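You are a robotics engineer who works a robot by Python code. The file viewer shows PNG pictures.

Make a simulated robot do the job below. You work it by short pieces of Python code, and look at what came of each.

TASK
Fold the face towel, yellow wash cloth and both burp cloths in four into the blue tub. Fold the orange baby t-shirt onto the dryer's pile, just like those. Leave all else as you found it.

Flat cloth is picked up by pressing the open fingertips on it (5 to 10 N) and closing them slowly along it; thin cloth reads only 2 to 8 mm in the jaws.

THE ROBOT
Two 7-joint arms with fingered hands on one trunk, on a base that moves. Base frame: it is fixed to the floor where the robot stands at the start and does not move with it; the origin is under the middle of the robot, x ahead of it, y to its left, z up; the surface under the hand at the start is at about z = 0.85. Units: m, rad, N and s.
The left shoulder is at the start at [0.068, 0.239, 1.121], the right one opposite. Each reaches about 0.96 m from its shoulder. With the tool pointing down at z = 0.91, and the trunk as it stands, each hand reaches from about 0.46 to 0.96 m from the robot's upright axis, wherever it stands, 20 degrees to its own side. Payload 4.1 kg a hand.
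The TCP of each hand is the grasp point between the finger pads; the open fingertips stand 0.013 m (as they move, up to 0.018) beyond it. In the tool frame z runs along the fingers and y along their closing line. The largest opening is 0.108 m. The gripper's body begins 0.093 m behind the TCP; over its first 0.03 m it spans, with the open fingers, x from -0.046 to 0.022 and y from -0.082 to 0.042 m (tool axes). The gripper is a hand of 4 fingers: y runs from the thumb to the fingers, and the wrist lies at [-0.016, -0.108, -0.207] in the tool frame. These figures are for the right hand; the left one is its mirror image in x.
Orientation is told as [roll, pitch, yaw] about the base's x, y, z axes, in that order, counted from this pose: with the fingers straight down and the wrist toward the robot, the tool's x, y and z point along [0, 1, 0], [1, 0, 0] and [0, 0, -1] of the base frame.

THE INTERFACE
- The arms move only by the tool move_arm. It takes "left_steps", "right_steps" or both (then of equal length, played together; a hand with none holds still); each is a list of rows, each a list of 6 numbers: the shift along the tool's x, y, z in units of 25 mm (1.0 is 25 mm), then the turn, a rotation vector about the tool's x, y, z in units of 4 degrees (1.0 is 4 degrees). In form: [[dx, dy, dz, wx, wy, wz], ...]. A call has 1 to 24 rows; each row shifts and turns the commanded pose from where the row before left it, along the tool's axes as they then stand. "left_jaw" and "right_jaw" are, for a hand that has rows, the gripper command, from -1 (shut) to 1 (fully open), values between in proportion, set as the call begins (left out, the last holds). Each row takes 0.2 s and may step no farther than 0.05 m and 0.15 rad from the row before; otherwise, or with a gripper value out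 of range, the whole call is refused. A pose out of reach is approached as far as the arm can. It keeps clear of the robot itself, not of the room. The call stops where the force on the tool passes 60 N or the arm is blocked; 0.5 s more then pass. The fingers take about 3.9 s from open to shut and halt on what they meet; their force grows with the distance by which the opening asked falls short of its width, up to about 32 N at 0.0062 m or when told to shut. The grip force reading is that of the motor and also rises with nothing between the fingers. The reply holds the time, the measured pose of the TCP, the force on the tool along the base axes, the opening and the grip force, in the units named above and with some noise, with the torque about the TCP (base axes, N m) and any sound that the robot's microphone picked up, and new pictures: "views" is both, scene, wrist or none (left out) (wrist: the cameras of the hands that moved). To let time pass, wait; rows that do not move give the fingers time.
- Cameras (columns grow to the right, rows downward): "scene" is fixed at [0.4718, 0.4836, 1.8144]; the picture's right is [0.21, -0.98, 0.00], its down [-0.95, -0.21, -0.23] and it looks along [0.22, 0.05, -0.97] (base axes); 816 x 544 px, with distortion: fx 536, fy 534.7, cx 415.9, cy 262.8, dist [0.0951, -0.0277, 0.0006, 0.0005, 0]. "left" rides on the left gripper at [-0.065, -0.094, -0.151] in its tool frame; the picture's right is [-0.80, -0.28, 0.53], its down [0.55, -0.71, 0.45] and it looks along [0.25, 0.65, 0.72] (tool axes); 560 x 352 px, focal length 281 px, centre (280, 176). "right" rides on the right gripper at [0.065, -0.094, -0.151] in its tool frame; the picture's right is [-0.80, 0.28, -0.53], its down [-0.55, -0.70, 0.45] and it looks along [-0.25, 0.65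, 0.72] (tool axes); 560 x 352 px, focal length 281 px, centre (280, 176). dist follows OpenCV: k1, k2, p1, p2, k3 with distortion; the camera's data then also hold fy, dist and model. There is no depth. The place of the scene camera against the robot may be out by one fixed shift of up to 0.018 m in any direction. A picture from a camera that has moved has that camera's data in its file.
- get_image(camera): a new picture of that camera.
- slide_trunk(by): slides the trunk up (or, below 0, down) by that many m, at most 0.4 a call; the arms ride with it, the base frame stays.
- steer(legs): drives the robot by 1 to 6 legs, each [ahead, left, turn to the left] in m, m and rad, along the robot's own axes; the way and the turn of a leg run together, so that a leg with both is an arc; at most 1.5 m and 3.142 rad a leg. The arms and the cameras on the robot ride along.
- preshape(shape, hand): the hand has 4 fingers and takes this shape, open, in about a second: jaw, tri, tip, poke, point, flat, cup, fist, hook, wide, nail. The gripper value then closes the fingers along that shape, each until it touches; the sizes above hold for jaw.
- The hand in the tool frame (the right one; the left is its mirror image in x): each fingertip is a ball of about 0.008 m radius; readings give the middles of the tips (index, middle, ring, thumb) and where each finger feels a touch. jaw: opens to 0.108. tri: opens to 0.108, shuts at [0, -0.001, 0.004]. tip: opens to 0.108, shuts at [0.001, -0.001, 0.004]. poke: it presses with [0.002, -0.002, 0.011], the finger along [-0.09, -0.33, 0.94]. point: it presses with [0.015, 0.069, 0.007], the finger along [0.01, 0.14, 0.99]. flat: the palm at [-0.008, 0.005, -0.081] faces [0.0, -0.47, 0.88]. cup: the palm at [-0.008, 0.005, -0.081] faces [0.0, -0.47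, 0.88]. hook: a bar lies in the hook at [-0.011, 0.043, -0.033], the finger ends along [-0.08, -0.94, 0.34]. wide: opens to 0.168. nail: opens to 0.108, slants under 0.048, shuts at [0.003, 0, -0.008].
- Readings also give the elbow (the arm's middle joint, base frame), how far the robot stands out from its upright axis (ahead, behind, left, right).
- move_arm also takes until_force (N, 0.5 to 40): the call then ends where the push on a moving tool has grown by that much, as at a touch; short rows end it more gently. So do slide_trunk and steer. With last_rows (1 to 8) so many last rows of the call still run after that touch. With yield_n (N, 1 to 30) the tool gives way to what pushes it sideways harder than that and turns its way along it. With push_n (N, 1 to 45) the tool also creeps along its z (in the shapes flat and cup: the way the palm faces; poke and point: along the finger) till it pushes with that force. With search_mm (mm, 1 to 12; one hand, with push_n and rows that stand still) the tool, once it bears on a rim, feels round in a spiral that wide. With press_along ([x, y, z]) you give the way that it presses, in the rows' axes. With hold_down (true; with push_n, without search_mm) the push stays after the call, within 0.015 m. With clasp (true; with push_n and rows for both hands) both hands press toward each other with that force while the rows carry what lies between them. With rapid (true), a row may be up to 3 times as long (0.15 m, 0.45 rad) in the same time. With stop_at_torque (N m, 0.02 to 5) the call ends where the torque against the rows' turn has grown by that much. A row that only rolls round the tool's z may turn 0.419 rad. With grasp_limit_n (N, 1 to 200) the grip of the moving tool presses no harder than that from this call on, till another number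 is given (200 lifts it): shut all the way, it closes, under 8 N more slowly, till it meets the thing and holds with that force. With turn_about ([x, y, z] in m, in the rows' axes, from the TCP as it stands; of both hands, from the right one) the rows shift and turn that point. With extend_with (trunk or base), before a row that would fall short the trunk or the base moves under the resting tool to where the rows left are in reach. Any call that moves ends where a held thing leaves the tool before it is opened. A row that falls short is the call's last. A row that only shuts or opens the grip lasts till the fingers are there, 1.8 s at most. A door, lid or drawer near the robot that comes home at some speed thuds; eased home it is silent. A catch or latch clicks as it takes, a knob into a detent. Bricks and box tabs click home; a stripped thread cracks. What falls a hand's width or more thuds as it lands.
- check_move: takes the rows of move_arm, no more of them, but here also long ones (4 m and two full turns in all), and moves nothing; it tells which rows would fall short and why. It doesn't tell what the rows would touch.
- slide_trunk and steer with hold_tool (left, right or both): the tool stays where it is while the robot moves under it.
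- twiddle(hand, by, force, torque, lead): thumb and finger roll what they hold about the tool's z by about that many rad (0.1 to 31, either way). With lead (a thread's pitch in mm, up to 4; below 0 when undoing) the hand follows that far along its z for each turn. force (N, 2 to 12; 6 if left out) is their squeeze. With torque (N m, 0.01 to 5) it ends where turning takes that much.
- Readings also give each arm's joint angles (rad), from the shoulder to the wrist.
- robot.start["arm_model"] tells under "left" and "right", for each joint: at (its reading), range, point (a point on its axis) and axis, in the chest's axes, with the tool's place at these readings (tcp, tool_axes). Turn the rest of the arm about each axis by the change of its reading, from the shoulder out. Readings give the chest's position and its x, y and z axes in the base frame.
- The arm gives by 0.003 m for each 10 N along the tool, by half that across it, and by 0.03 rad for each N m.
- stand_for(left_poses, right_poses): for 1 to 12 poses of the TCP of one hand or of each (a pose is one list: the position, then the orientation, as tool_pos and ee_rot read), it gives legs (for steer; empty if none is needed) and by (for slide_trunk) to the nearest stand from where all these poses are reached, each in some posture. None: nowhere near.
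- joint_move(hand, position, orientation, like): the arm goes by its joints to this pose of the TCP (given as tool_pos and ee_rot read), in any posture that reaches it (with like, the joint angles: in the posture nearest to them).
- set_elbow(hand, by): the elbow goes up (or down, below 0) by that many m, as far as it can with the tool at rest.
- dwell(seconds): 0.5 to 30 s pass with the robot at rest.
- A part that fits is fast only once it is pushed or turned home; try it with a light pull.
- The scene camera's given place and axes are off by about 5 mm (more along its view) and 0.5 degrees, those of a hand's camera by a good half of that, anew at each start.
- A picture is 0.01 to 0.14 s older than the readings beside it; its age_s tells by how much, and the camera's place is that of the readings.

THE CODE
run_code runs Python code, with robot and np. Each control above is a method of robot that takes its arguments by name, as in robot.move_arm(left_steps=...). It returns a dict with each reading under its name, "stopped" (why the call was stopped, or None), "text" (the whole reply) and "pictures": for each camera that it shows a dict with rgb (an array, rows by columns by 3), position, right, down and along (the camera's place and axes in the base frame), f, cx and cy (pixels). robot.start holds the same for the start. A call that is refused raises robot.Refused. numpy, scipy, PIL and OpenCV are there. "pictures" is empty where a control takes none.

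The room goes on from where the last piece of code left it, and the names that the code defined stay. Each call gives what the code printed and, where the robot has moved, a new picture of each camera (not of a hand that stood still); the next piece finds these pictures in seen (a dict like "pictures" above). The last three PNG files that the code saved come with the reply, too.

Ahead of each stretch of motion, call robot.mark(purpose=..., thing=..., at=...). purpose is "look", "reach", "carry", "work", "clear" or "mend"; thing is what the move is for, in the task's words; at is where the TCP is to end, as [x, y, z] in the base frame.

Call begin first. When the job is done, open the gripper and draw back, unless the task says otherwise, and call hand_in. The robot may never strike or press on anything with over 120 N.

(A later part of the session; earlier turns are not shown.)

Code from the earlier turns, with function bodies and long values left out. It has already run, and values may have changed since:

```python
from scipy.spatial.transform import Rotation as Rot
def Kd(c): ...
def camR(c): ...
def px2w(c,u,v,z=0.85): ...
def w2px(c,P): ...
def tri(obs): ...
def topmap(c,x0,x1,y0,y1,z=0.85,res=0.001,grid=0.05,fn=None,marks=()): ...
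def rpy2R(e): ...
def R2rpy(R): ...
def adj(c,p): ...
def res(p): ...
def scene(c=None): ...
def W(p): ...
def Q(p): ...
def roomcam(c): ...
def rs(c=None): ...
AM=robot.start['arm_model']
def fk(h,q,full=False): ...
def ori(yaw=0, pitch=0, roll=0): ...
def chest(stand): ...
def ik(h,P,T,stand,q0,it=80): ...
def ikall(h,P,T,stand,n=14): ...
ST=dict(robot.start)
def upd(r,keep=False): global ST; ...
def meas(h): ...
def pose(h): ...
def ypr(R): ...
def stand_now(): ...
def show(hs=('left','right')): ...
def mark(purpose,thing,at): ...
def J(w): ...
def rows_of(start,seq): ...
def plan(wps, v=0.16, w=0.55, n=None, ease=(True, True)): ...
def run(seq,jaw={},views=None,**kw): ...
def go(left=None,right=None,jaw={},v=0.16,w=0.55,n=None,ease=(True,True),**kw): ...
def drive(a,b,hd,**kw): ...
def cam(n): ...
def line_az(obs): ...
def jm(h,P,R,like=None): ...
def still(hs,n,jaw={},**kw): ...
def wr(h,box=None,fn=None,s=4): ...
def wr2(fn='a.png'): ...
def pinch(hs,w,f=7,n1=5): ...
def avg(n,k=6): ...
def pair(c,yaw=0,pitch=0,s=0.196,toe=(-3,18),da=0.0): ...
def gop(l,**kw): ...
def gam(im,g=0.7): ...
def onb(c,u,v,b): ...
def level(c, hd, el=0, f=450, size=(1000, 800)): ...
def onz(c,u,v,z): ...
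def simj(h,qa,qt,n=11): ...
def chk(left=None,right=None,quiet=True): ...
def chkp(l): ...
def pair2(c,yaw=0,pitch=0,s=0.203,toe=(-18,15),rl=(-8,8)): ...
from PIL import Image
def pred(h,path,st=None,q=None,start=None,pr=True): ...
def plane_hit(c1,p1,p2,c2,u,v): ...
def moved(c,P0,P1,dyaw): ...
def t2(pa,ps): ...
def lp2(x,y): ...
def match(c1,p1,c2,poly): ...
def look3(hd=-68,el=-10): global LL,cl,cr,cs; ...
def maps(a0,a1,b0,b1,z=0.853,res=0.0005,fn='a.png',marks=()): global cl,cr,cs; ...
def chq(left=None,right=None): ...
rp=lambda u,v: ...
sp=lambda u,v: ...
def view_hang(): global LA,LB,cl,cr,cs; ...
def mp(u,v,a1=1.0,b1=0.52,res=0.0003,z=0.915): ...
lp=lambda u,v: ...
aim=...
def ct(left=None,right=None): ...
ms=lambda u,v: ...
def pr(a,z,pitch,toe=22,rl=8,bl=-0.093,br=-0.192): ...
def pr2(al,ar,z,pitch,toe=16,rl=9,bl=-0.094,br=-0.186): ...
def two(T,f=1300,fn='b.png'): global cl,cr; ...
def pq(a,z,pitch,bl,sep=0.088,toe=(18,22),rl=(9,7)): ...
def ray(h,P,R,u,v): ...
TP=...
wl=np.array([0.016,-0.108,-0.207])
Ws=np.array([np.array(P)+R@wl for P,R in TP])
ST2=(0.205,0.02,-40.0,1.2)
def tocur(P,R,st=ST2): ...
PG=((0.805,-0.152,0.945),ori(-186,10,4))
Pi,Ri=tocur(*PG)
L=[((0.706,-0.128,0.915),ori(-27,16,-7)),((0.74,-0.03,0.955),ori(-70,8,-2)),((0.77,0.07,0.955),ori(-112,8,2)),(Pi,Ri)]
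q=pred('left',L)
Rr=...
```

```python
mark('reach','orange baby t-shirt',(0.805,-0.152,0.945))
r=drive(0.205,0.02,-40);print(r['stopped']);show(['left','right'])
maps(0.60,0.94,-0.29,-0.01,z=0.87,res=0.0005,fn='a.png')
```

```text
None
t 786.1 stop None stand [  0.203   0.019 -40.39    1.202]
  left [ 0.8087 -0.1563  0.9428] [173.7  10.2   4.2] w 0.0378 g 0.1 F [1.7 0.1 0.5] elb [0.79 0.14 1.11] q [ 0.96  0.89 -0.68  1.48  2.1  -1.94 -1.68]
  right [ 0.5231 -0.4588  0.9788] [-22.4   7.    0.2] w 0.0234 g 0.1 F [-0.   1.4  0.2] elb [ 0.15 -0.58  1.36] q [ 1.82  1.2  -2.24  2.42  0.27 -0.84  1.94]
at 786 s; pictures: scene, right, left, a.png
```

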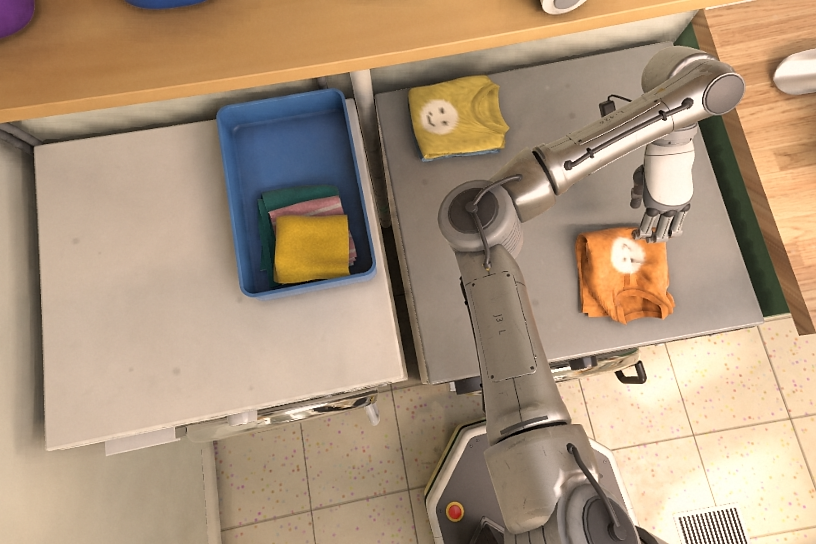

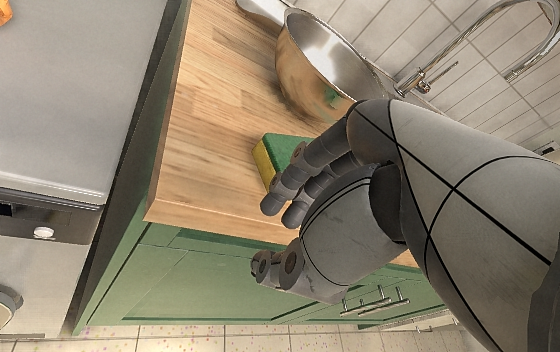

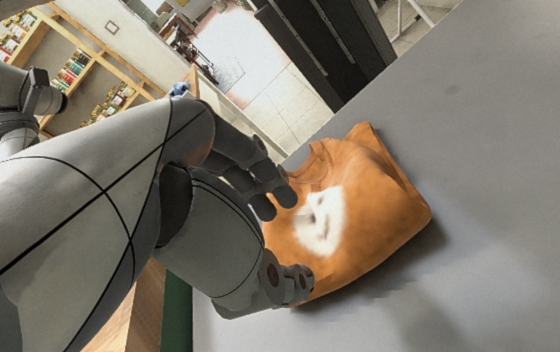

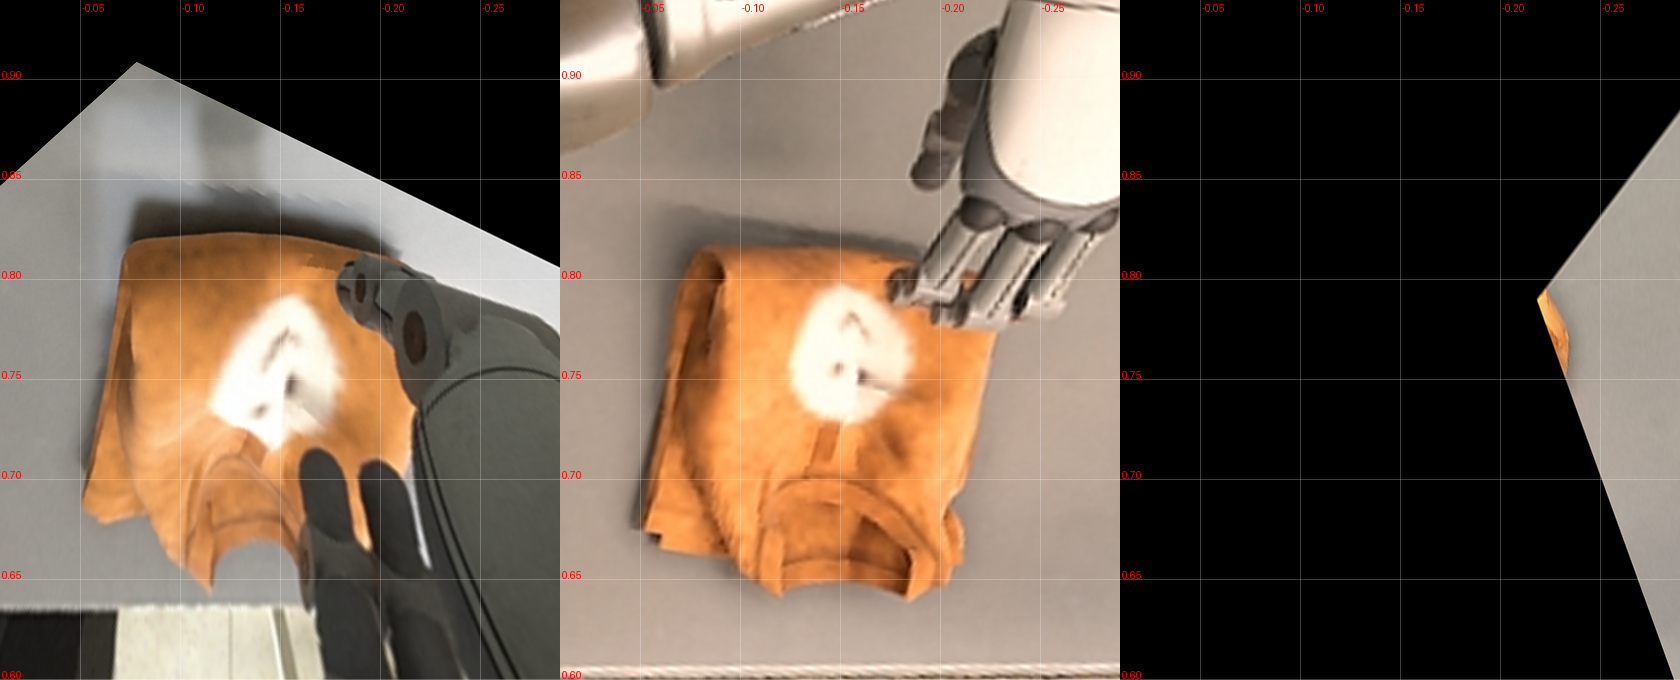

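```python
L=[((0.806,-0.151,0.91),ori(-187,9,3)),((0.805,-0.150,0.871),ori(-187,8,2))]
print(chk(left=L+TP[2:]))
if chk(left=L):
    mark('reach','orange baby t-shirt',(0.805,-0.15,0.867))
    go(left=L,v=0.07);show(['left']);print(ST['left_fingertips'])
    cl=avg('left',2);cs=avg('scene',2)
    im=Image.new('RGB',(2000,900));im.paste(Image.fromarray(aim(cl,(0.79,-0.14,0.865),f=1000)['rgb']),(0,0));im.paste(Image.fromarray(aim(cs,(0.77,-0.14,0.865),f=4000)['rgb']),(1000,0));im.save('a.png')
```

```text
True
t 788.4 stop None stand [  0.203   0.019 -40.39    1.202]
  left [ 0.8052 -0.1499  0.8715] [173.2   8.    2.2] w 0.0398 g 0.1 F [1.7 0.7 1.8] elb [0.8  0.14 1.12] q [ 1.    0.92 -0.94  1.46  2.08 -1.76 -1.81]
[[-0.0082, 0.0286, 0.0042], [0.0102, 0.0281, 0.0032], [0.0279, 0.0279, 0.0001], [0.0023, -0.0277, 0.0034]]
at 788 s; pictures: scene, left, a.png
```

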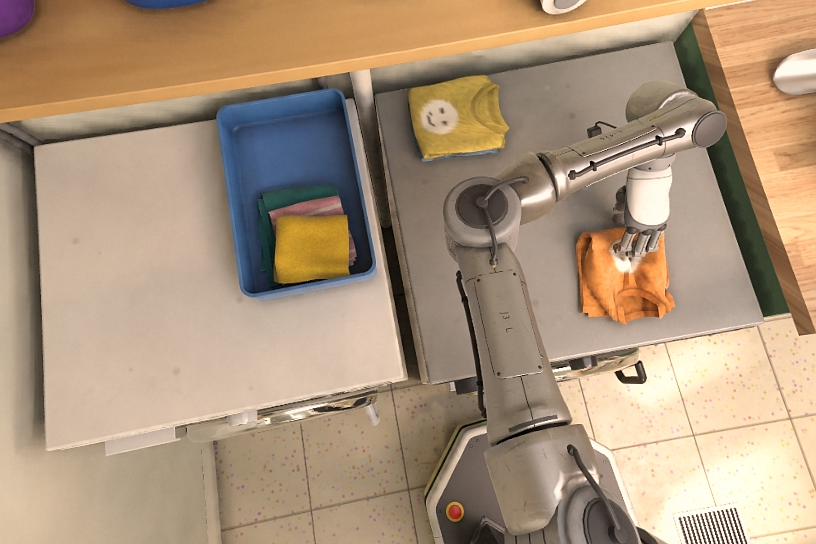

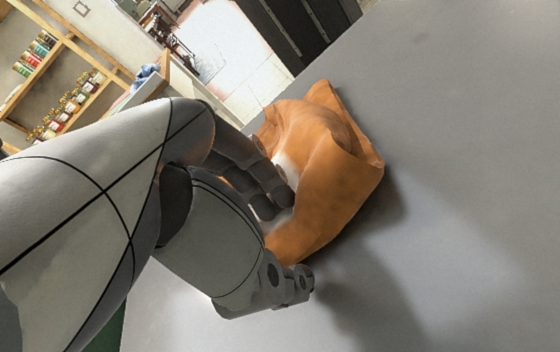

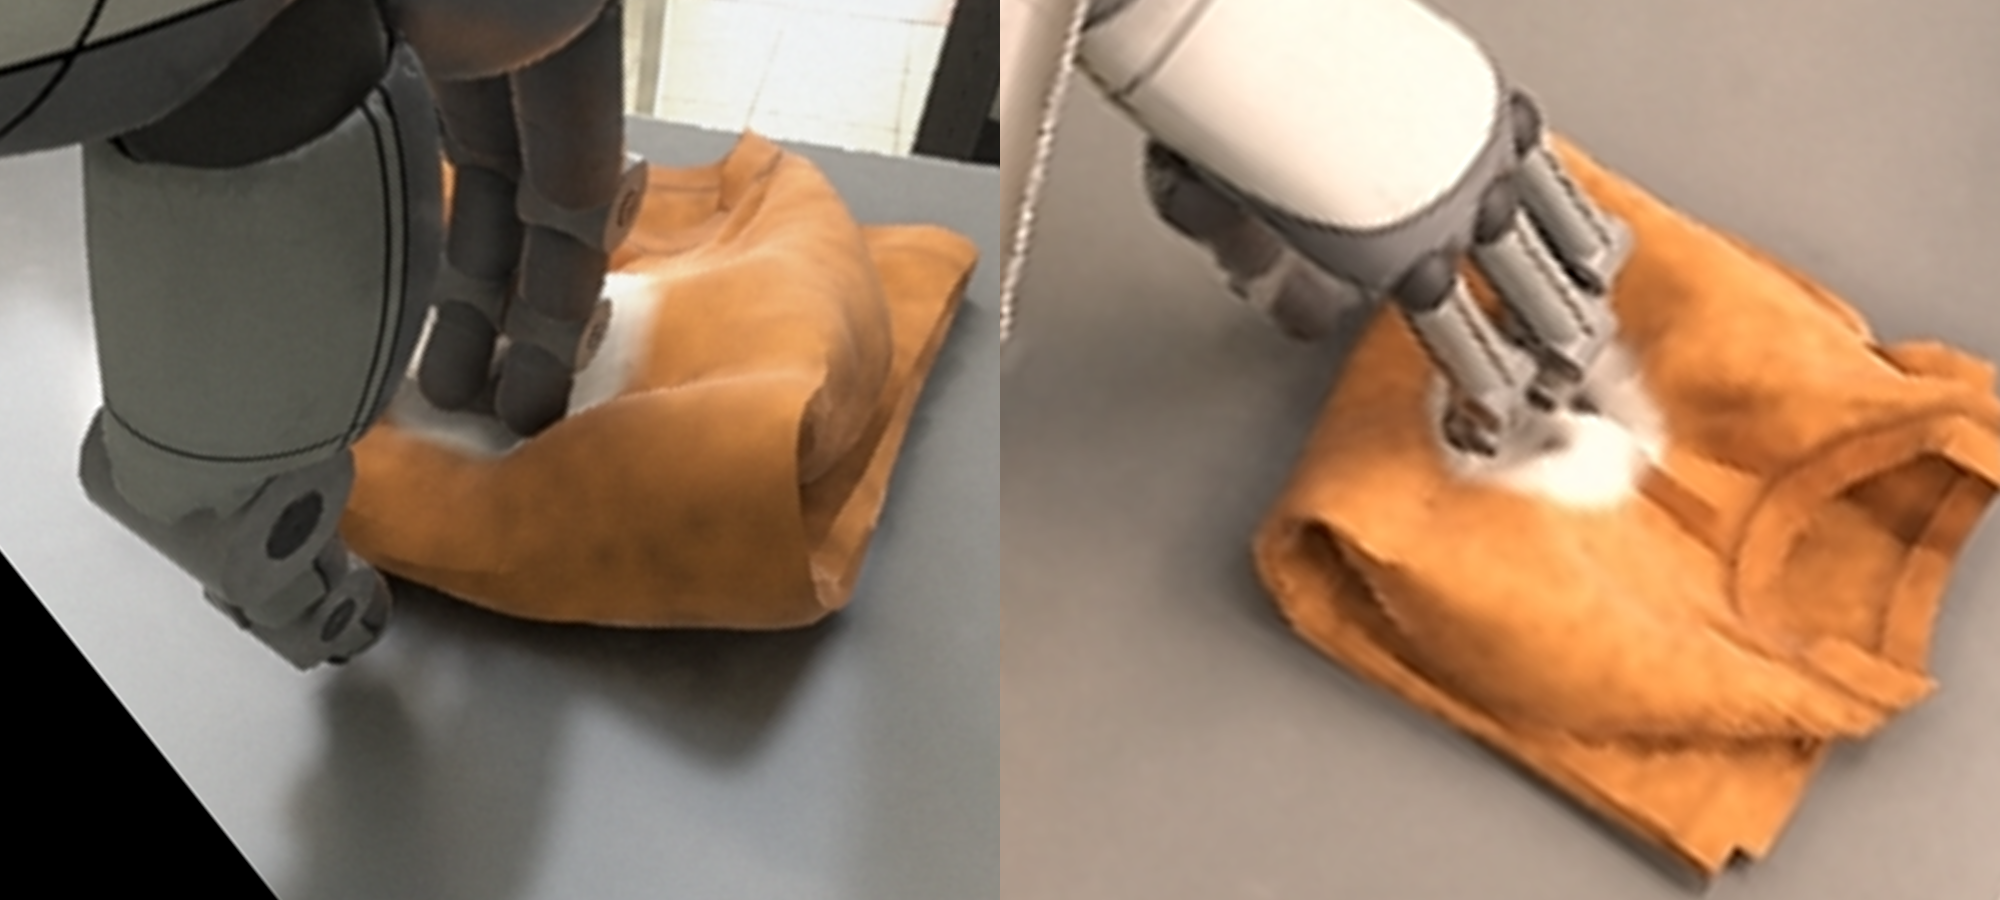

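```python
r=still(['left'],4,push_n=5);show(['left'])
rw=[[0,0.016/0.025/8,0,0,0,0]]*8
r=upd(robot.move_arm(left_steps=rw,left_jaw=-1,push_n=5));show(['left']);print(ST['left_fingertips'])
def ls(T,T2=None,f=1000,fs=4000,fn='a.png'):
    global cl,cs
    cl=avg('left',2);cs=avg('scene',2)
    im=Image.new('RGB',(2000,900));im.paste(Image.fromarray(aim(cl,T,f=f)['rgb']),(0,0));im.paste(Image.fromarray(aim(cs,T if T2 is None else T2,f=fs)['rgb']),(1000,0));im.save(fn)
ls((0.78,-0.14,0.865))
```

```text
t 789.5 stop None stand [  0.203   0.019 -40.39    1.202]
  left [ 0.8044 -0.1499  0.8688] [173.2   8.    2.2] w 0.0394 g 0.2 F [1.5 0.5 2.8] elb [0.8  0.14 1.11] q [ 0.99  0.91 -0.94  1.46  2.07 -1.76 -1.82]
t 791.7 stop None stand [  0.203   0.019 -40.39    1.202]
  left [ 0.7884 -0.1485  0.8701] [173.1   7.9   2.2] w 0.0 g 31.7 F [ 2.2 -1.   2.6] elb [0.8  0.15 1.11] q [ 0.97  0.93 -0.94  1.53  2.08 -1.73 -1.77]
[[-0.0103, 0.0027, 0.0055], [0.0099, 0.0025, 0.0034], [0.0273, 0.0005, 0.0003], [-0.0009, -0.0099, 0.004]]
at 792 s; pictures: scene, left, a.png
```

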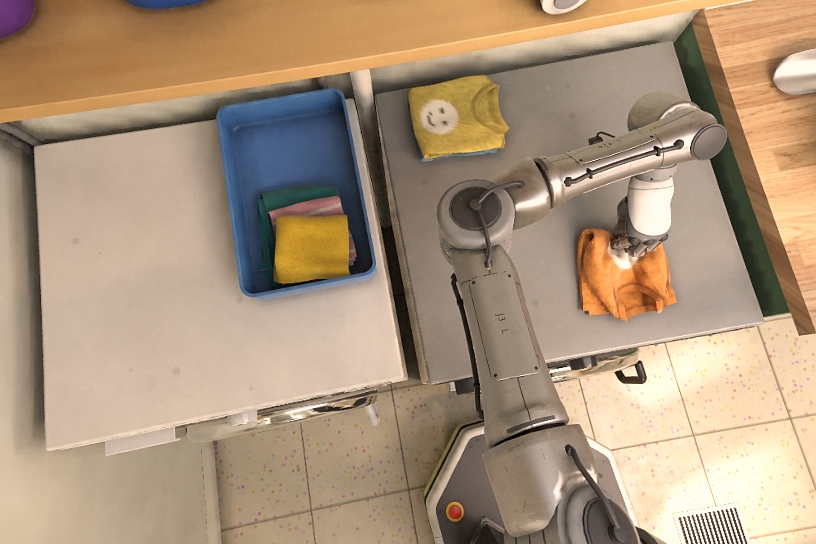

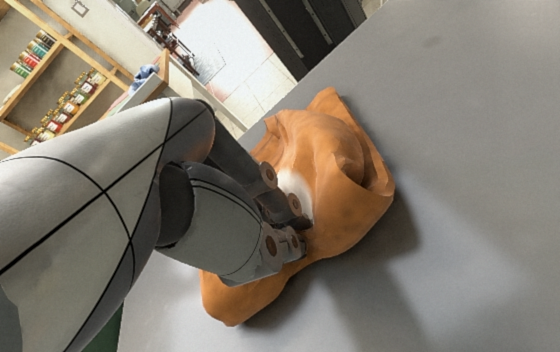

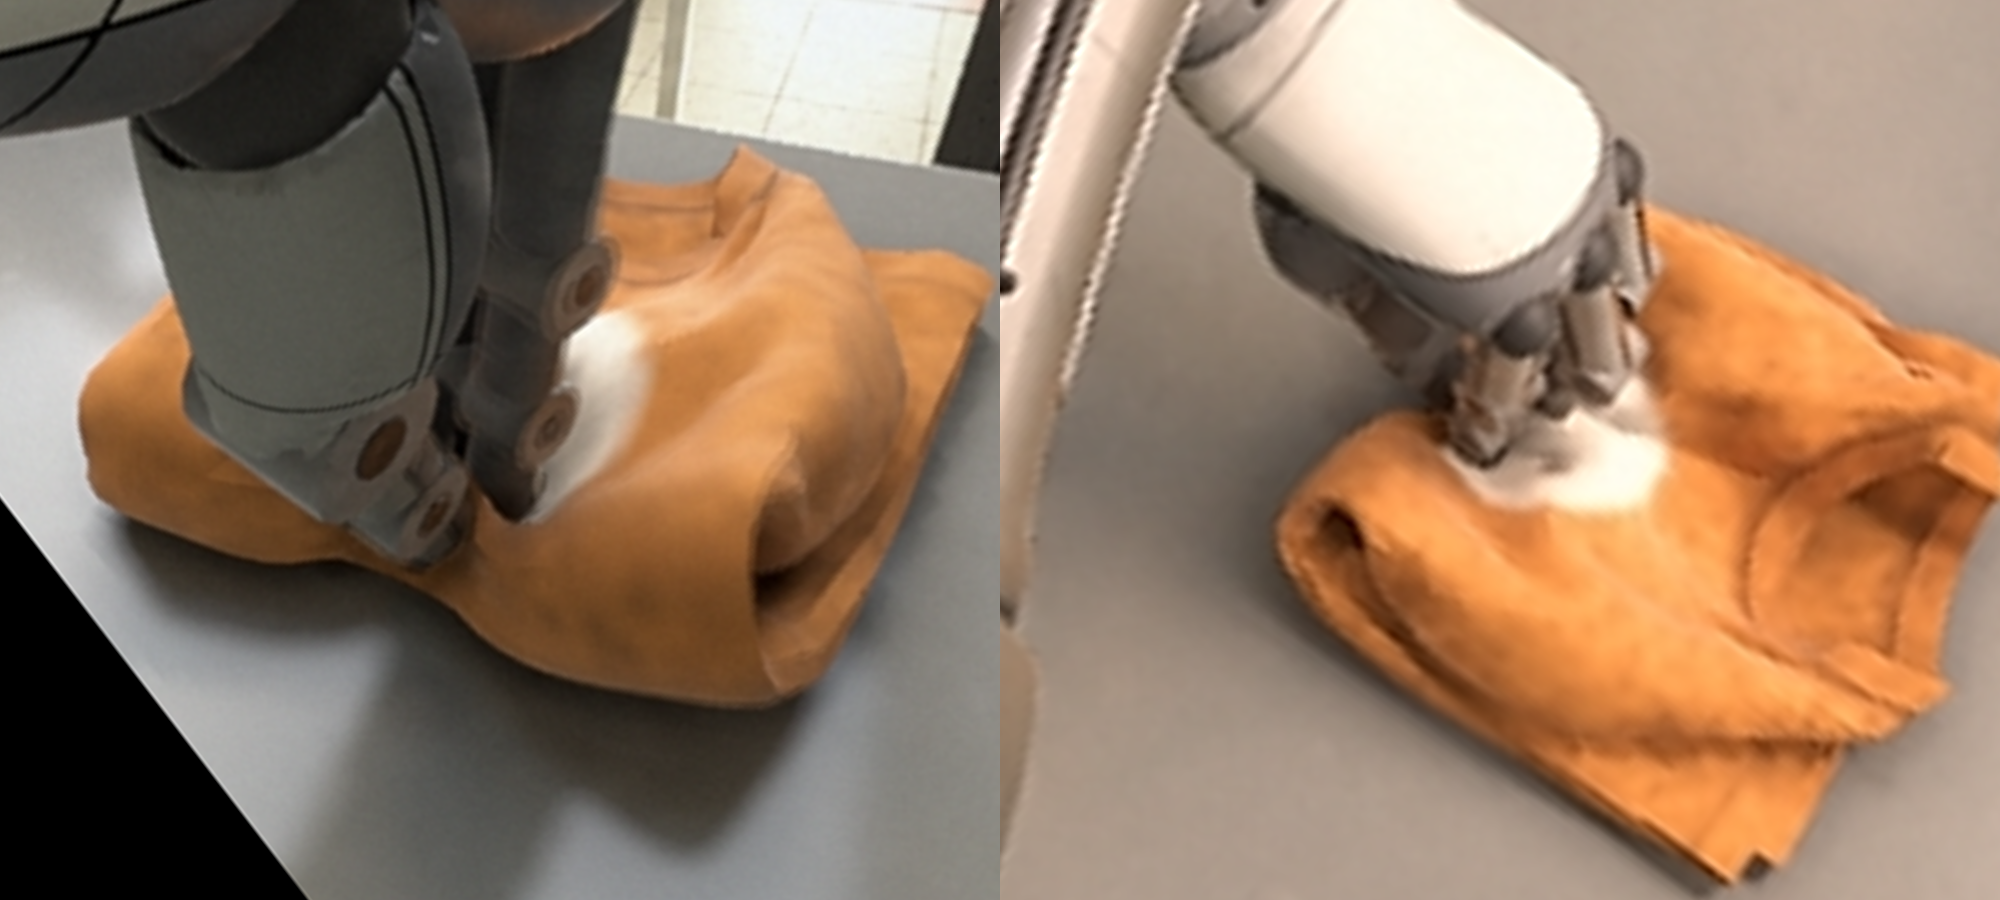

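```python
L=[((0.797,-0.150,0.89),ori(-186,11,3)),((0.815,-0.153,0.908),ori(-183,15,4))]
mark('carry','orange baby t-shirt',(1.078,0.15,0.915))
go(left=L,v=0.05);show(['left']);print(ST['left_fingertips'])
ls((0.79,-0.14,0.875))
```

```text
t 794.2 stop None stand [  0.203   0.019 -40.39    1.202]
  left [ 0.8152 -0.1533  0.907 ] [176.9  15.    3.9] w 0.0 g 31.8 F [ 0.8 -0.6 -1.1] elb [0.8  0.13 1.12] q [ 1.02  0.91 -0.87  1.34  2.2  -1.84 -1.8 ]
[[-0.0099, 0.0048, 0.0047], [0.0113, 0.0009, 0.004], [0.0275, 0.0002, 0.0002], [-0.0012, -0.0054, 0.0029]]
at 795 s; pictures: scene, left, a.png
```

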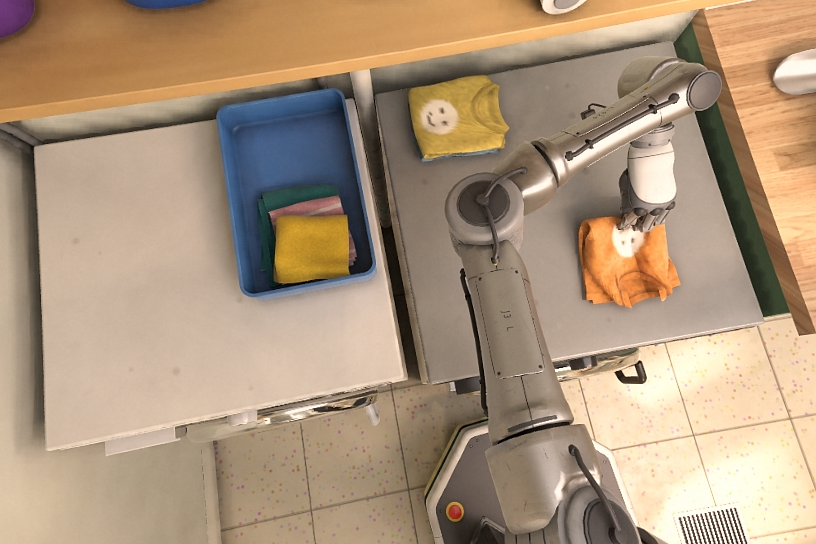

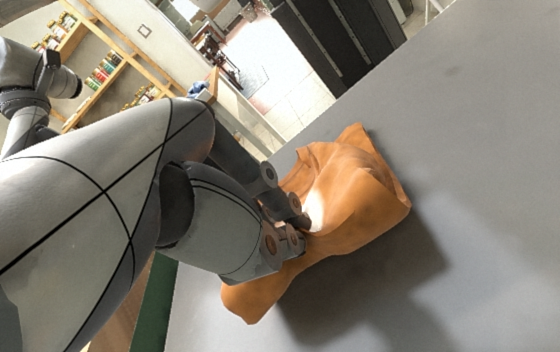

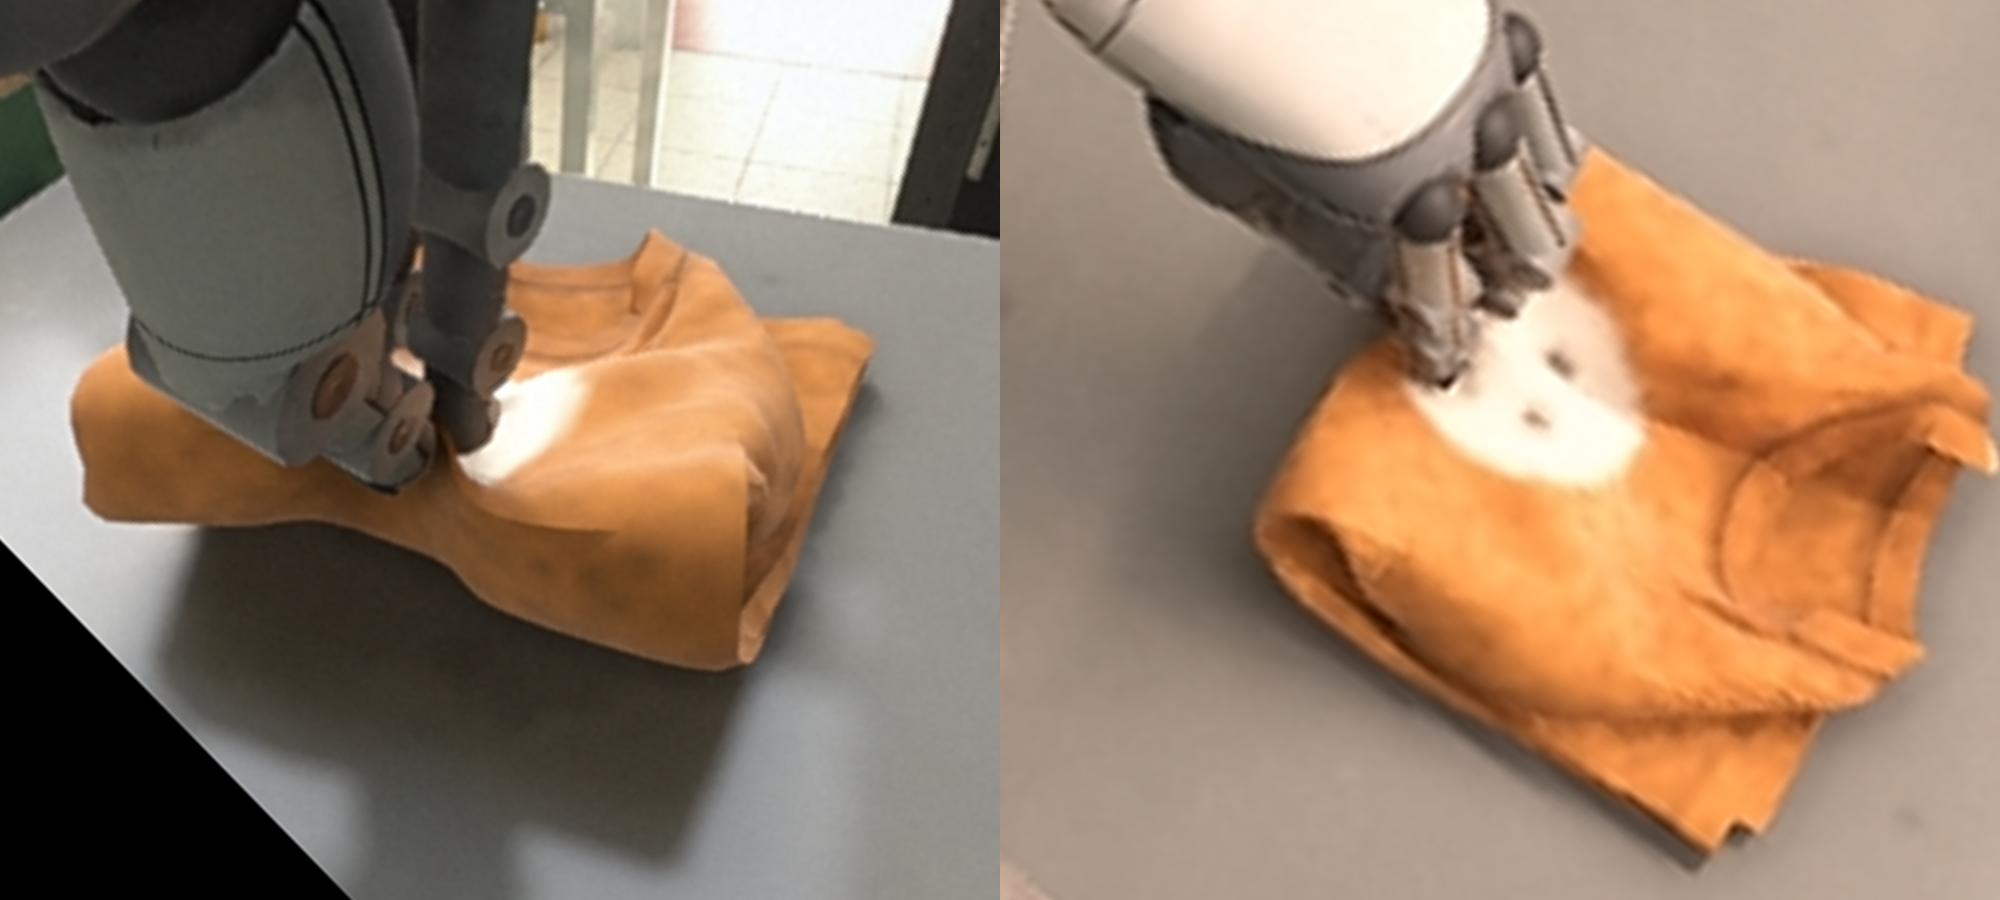

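```python
D1=[((0.89,-0.163,0.913),ori(-163,17,7)),((0.975,-0.16,0.917),ori(-132,18,12)),((1.045,-0.128,0.922),ori(-104,19,12)),((1.078,-0.075,0.935),ori(-90,20,10))]
D2=[((1.082,-0.02,0.958),ori(-88,22,9)),((1.080,0.06,0.965),ori(-88,22,9)),((1.078,0.12,0.95),ori(-89,20,9)),((1.078,0.15,0.925),ori(-90,14,8))]
print(np.round([np.array(P)+R@wl for P,R in D1+D2],3))
print(chk(left=D1+D2));pred('left',D1+D2)
print(meas('left')[0]+meas('left')[1]@wl,[np.round(px2w(cs,u,v,1.09),3) for u,v in ((640,57),(620,70),(700,65),(722,88))])
```

```text
[[ 1.044 -0.106  1.08 ]
 [ 1.066 -0.018  1.079]
 [ 1.059  0.043  1.081]
 [ 1.058  0.097  1.092]
 [ 1.059  0.157  1.109]
 [ 1.057  0.237  1.116]
 [ 1.058  0.292  1.108]
 [ 1.065  0.305  1.1  ]]
True
left [ 1.02  0.91 -0.81  1.07  2.22 -1.74 -1.78] 0.0 elb [0.8  0.13 1.13] wr [ 1.04 -0.11  1.08]
left [ 0.92  1.04 -0.73  1.11  2.23 -1.32 -1.58] 0.0001 elb [0.8  0.19 1.13] wr [ 1.07 -0.02  1.08]
left [ 0.83  1.17 -0.75  1.24  2.19 -0.9  -1.28] 0.0001 elb [0.79 0.25 1.14] wr [1.06 0.04 1.08]
left [ 0.77  1.29 -0.76  1.29  2.2  -0.74 -1.13] 0.0 elb [0.78 0.29 1.16] wr [1.06 0.1  1.09]
left [ 0.69  1.38 -0.66  1.29  2.32 -0.8  -1.2 ] 0.0 elb [0.76 0.32 1.17] wr [1.06 0.16 1.11]
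left [ 0.55  1.47 -0.56  1.24  2.46 -0.91 -1.34] 0.0 elb [0.74 0.36 1.19] wr [1.06 0.24 1.12]
left [ 0.47  1.49 -0.52  1.14  2.51 -1.02 -1.46] 0.0 elb [0.74 0.37 1.19] wr [1.06 0.29 1.11]
left [ 0.49  1.48 -0.57  1.09  2.43 -1.08 -1.47] 0.0002 elb [0.74 0.36 1.18] wr [1.07 0.31 1.1 ]
Traceback (most recent call last):
  File "code264", line 6, in <module>
    print(meas('left')[0]+meas('left')[1]@wl,[np.round(px2w(cs,u,v,1.09),3) for u,v in ((640,57),(620,70),(700,65),(722,88))])
                                                       ~~~~^^^^^^^^^^^^^
  File "code2", line 15, in px2w
    r=ray(c,u,v); o=np.array(c['position']); return o+r*(z-o[2])/r[2]
TypeError: ray() missing 2 required positional arguments: 'u' and 'v'
at 798 s; pictures: scene
```

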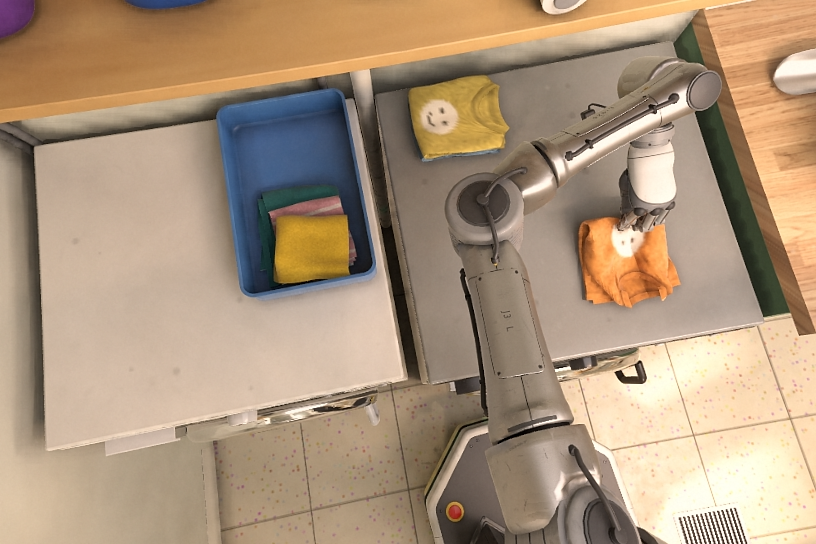

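```python
def ray(c,u,v):
    x=np.array([(u-c['cx'])/c['f'],(v-c['cy'])/c['f']],float)
    for i in range(20):
        d=np.array(c['along'])+np.array(c['right'])*x[0]+np.array(c['down'])*x[1]
        p=np.array(w2px(c,np.array(c['position'])+d)).reshape(-1)[:2];x+=(np.array([u,v])-p)/c['f']
    return d/np.linalg.norm(d)
print(meas('left')[0]+meas('left')[1]@wl,[np.round(px2w(cs,u,v,1.09),3) for u,v in ((640,57),(620,70),(700,65),(722,88))])
```

```text
[ 0.973  -0.1638  1.0796] [array([ 1.016, -0.154,  1.09 ]), array([ 1.001, -0.121,  1.09 ]), array([ 0.986, -0.235,  1.09 ]), array([ 0.944, -0.255,  1.09 ])]
at 798 s; pictures: none, as the robot has not moved
```

```python
cs0=avg('scene',3)
go(left=D1,v=0.09,w=0.4);show(['left']);print(ST['left_fingertips'])
ls((1.06,-0.11,0.88),f=800,fs=3000)
topmap(cs,0.9,1.22,-0.3,0.25,z=0.87,res=0.0005,fn='b.png')
```

```text
t 806.7 stop None stand [  0.203   0.019 -40.39    1.202]
  left [ 1.0792 -0.0732  0.9339] [-90.   19.9  10. ] w 0.0 g 32.5 F [0.9 0.1 0.6] elb [0.77 0.29 1.16] q [ 0.78  1.3  -0.77  1.29  2.22 -0.74 -1.14]
[[-0.0109, 0.0074, 0.0058], [0.0113, 0.0009, 0.004], [0.0275, 0.0002, 0.0002], [-0.0021, -0.0029, 0.0018]]
at 807 s; pictures: scene, left, a.png, b.png
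```

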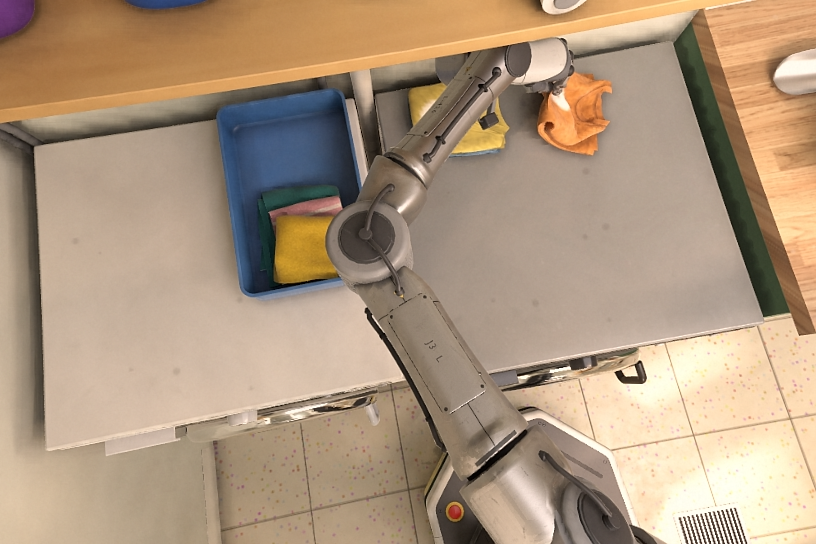

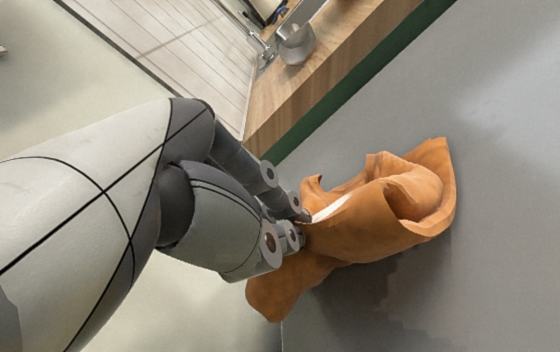

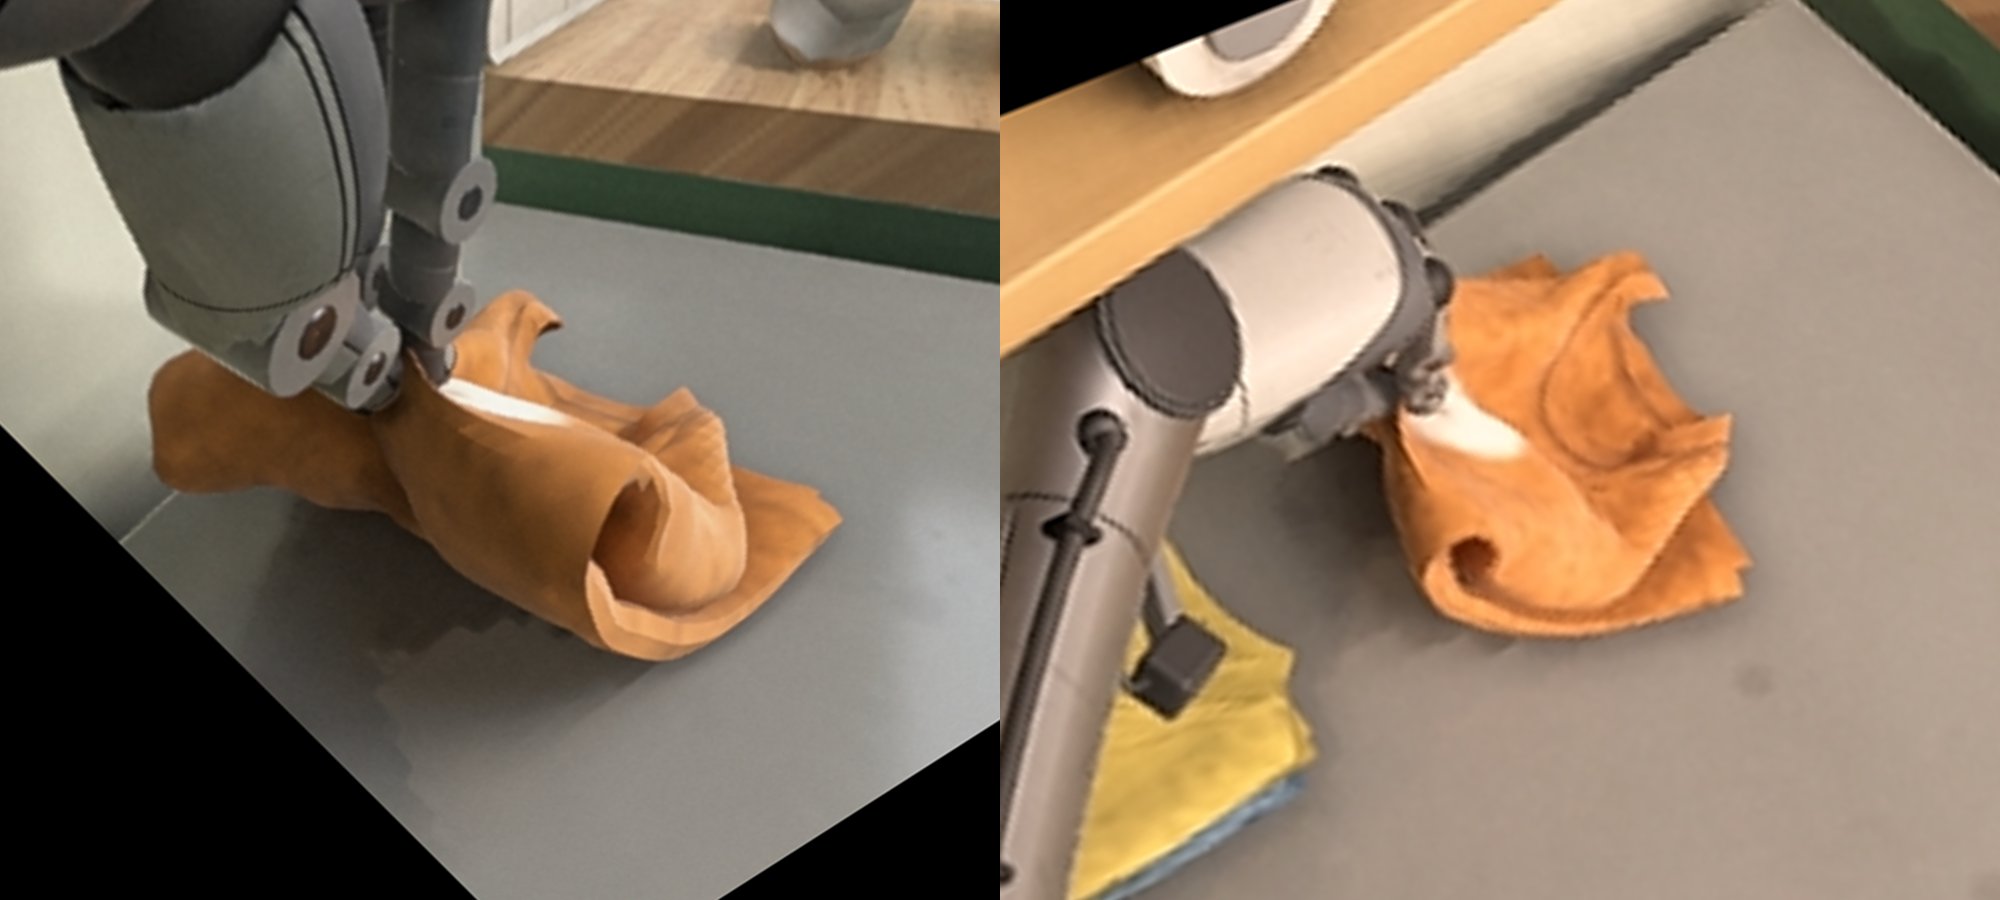

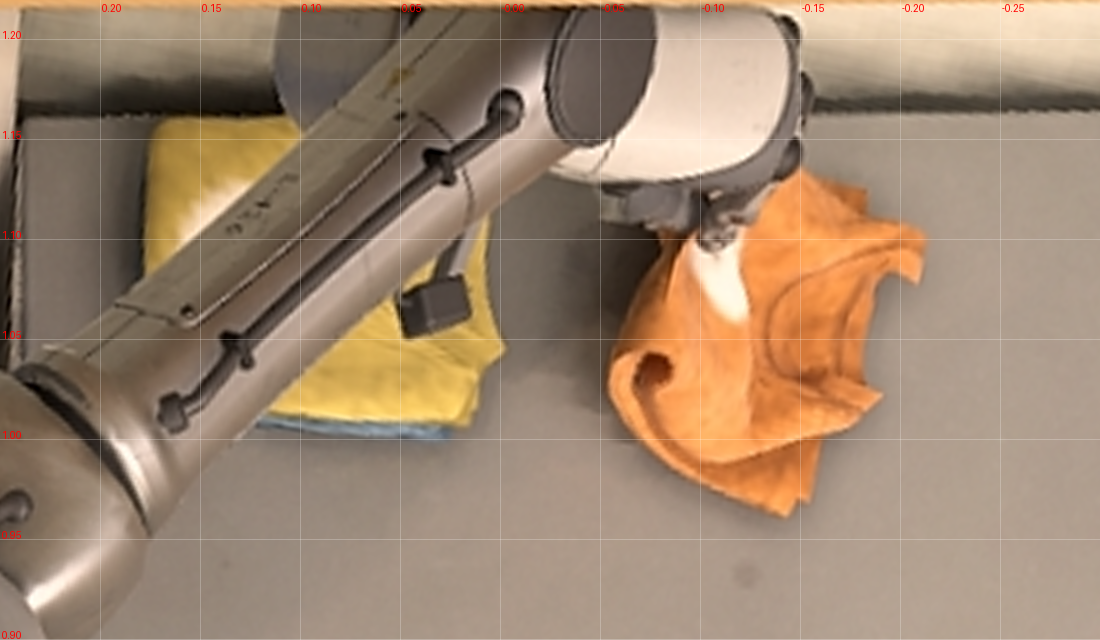

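```python
D2=[((1.090,-0.03,0.962),ori(-84,24,8)),((1.090,0.02,0.985),ori(-83,27,7)),((1.086,0.065,0.988),ori(-84,27,7))]
print(np.round([np.array(P)+R@wl for P,R in D2],3))
if chk(left=D2):
    mark('carry','orange baby t-shirt',(1.078,0.15,0.925))
    go(left=D2,v=0.07,w=0.4);show(['left']);print(ST['left_fingertips'])
    ls((1.07,0.01,0.91),f=800,fs=3000)
    topmap(cs,0.9,1.22,-0.3,0.25,z=0.87,res=0.0005,fn='b.png')
```

```text
[[1.058 0.151 1.107]
 [1.058 0.208 1.121]
 [1.057 0.253 1.124]]
t 813.4 stop None stand [  0.203   0.019 -40.39    1.204]
  left [1.0854 0.0641 0.9876] [-83.6  27.2   6.7] w 0.0 g 32.2 F [-0.3  0.2  2.2] elb [0.73 0.37 1.18] q [ 0.47  1.47 -0.42  1.23  2.5  -0.9  -1.31]
[[-0.0109, 0.0074, 0.0058], [0.0113, 0.0009, 0.004], [0.0275, 0.0002, 0.0002], [-0.0021, -0.0029, 0.0018]]
at 814 s; pictures: scene, left, a.png, b.png
```

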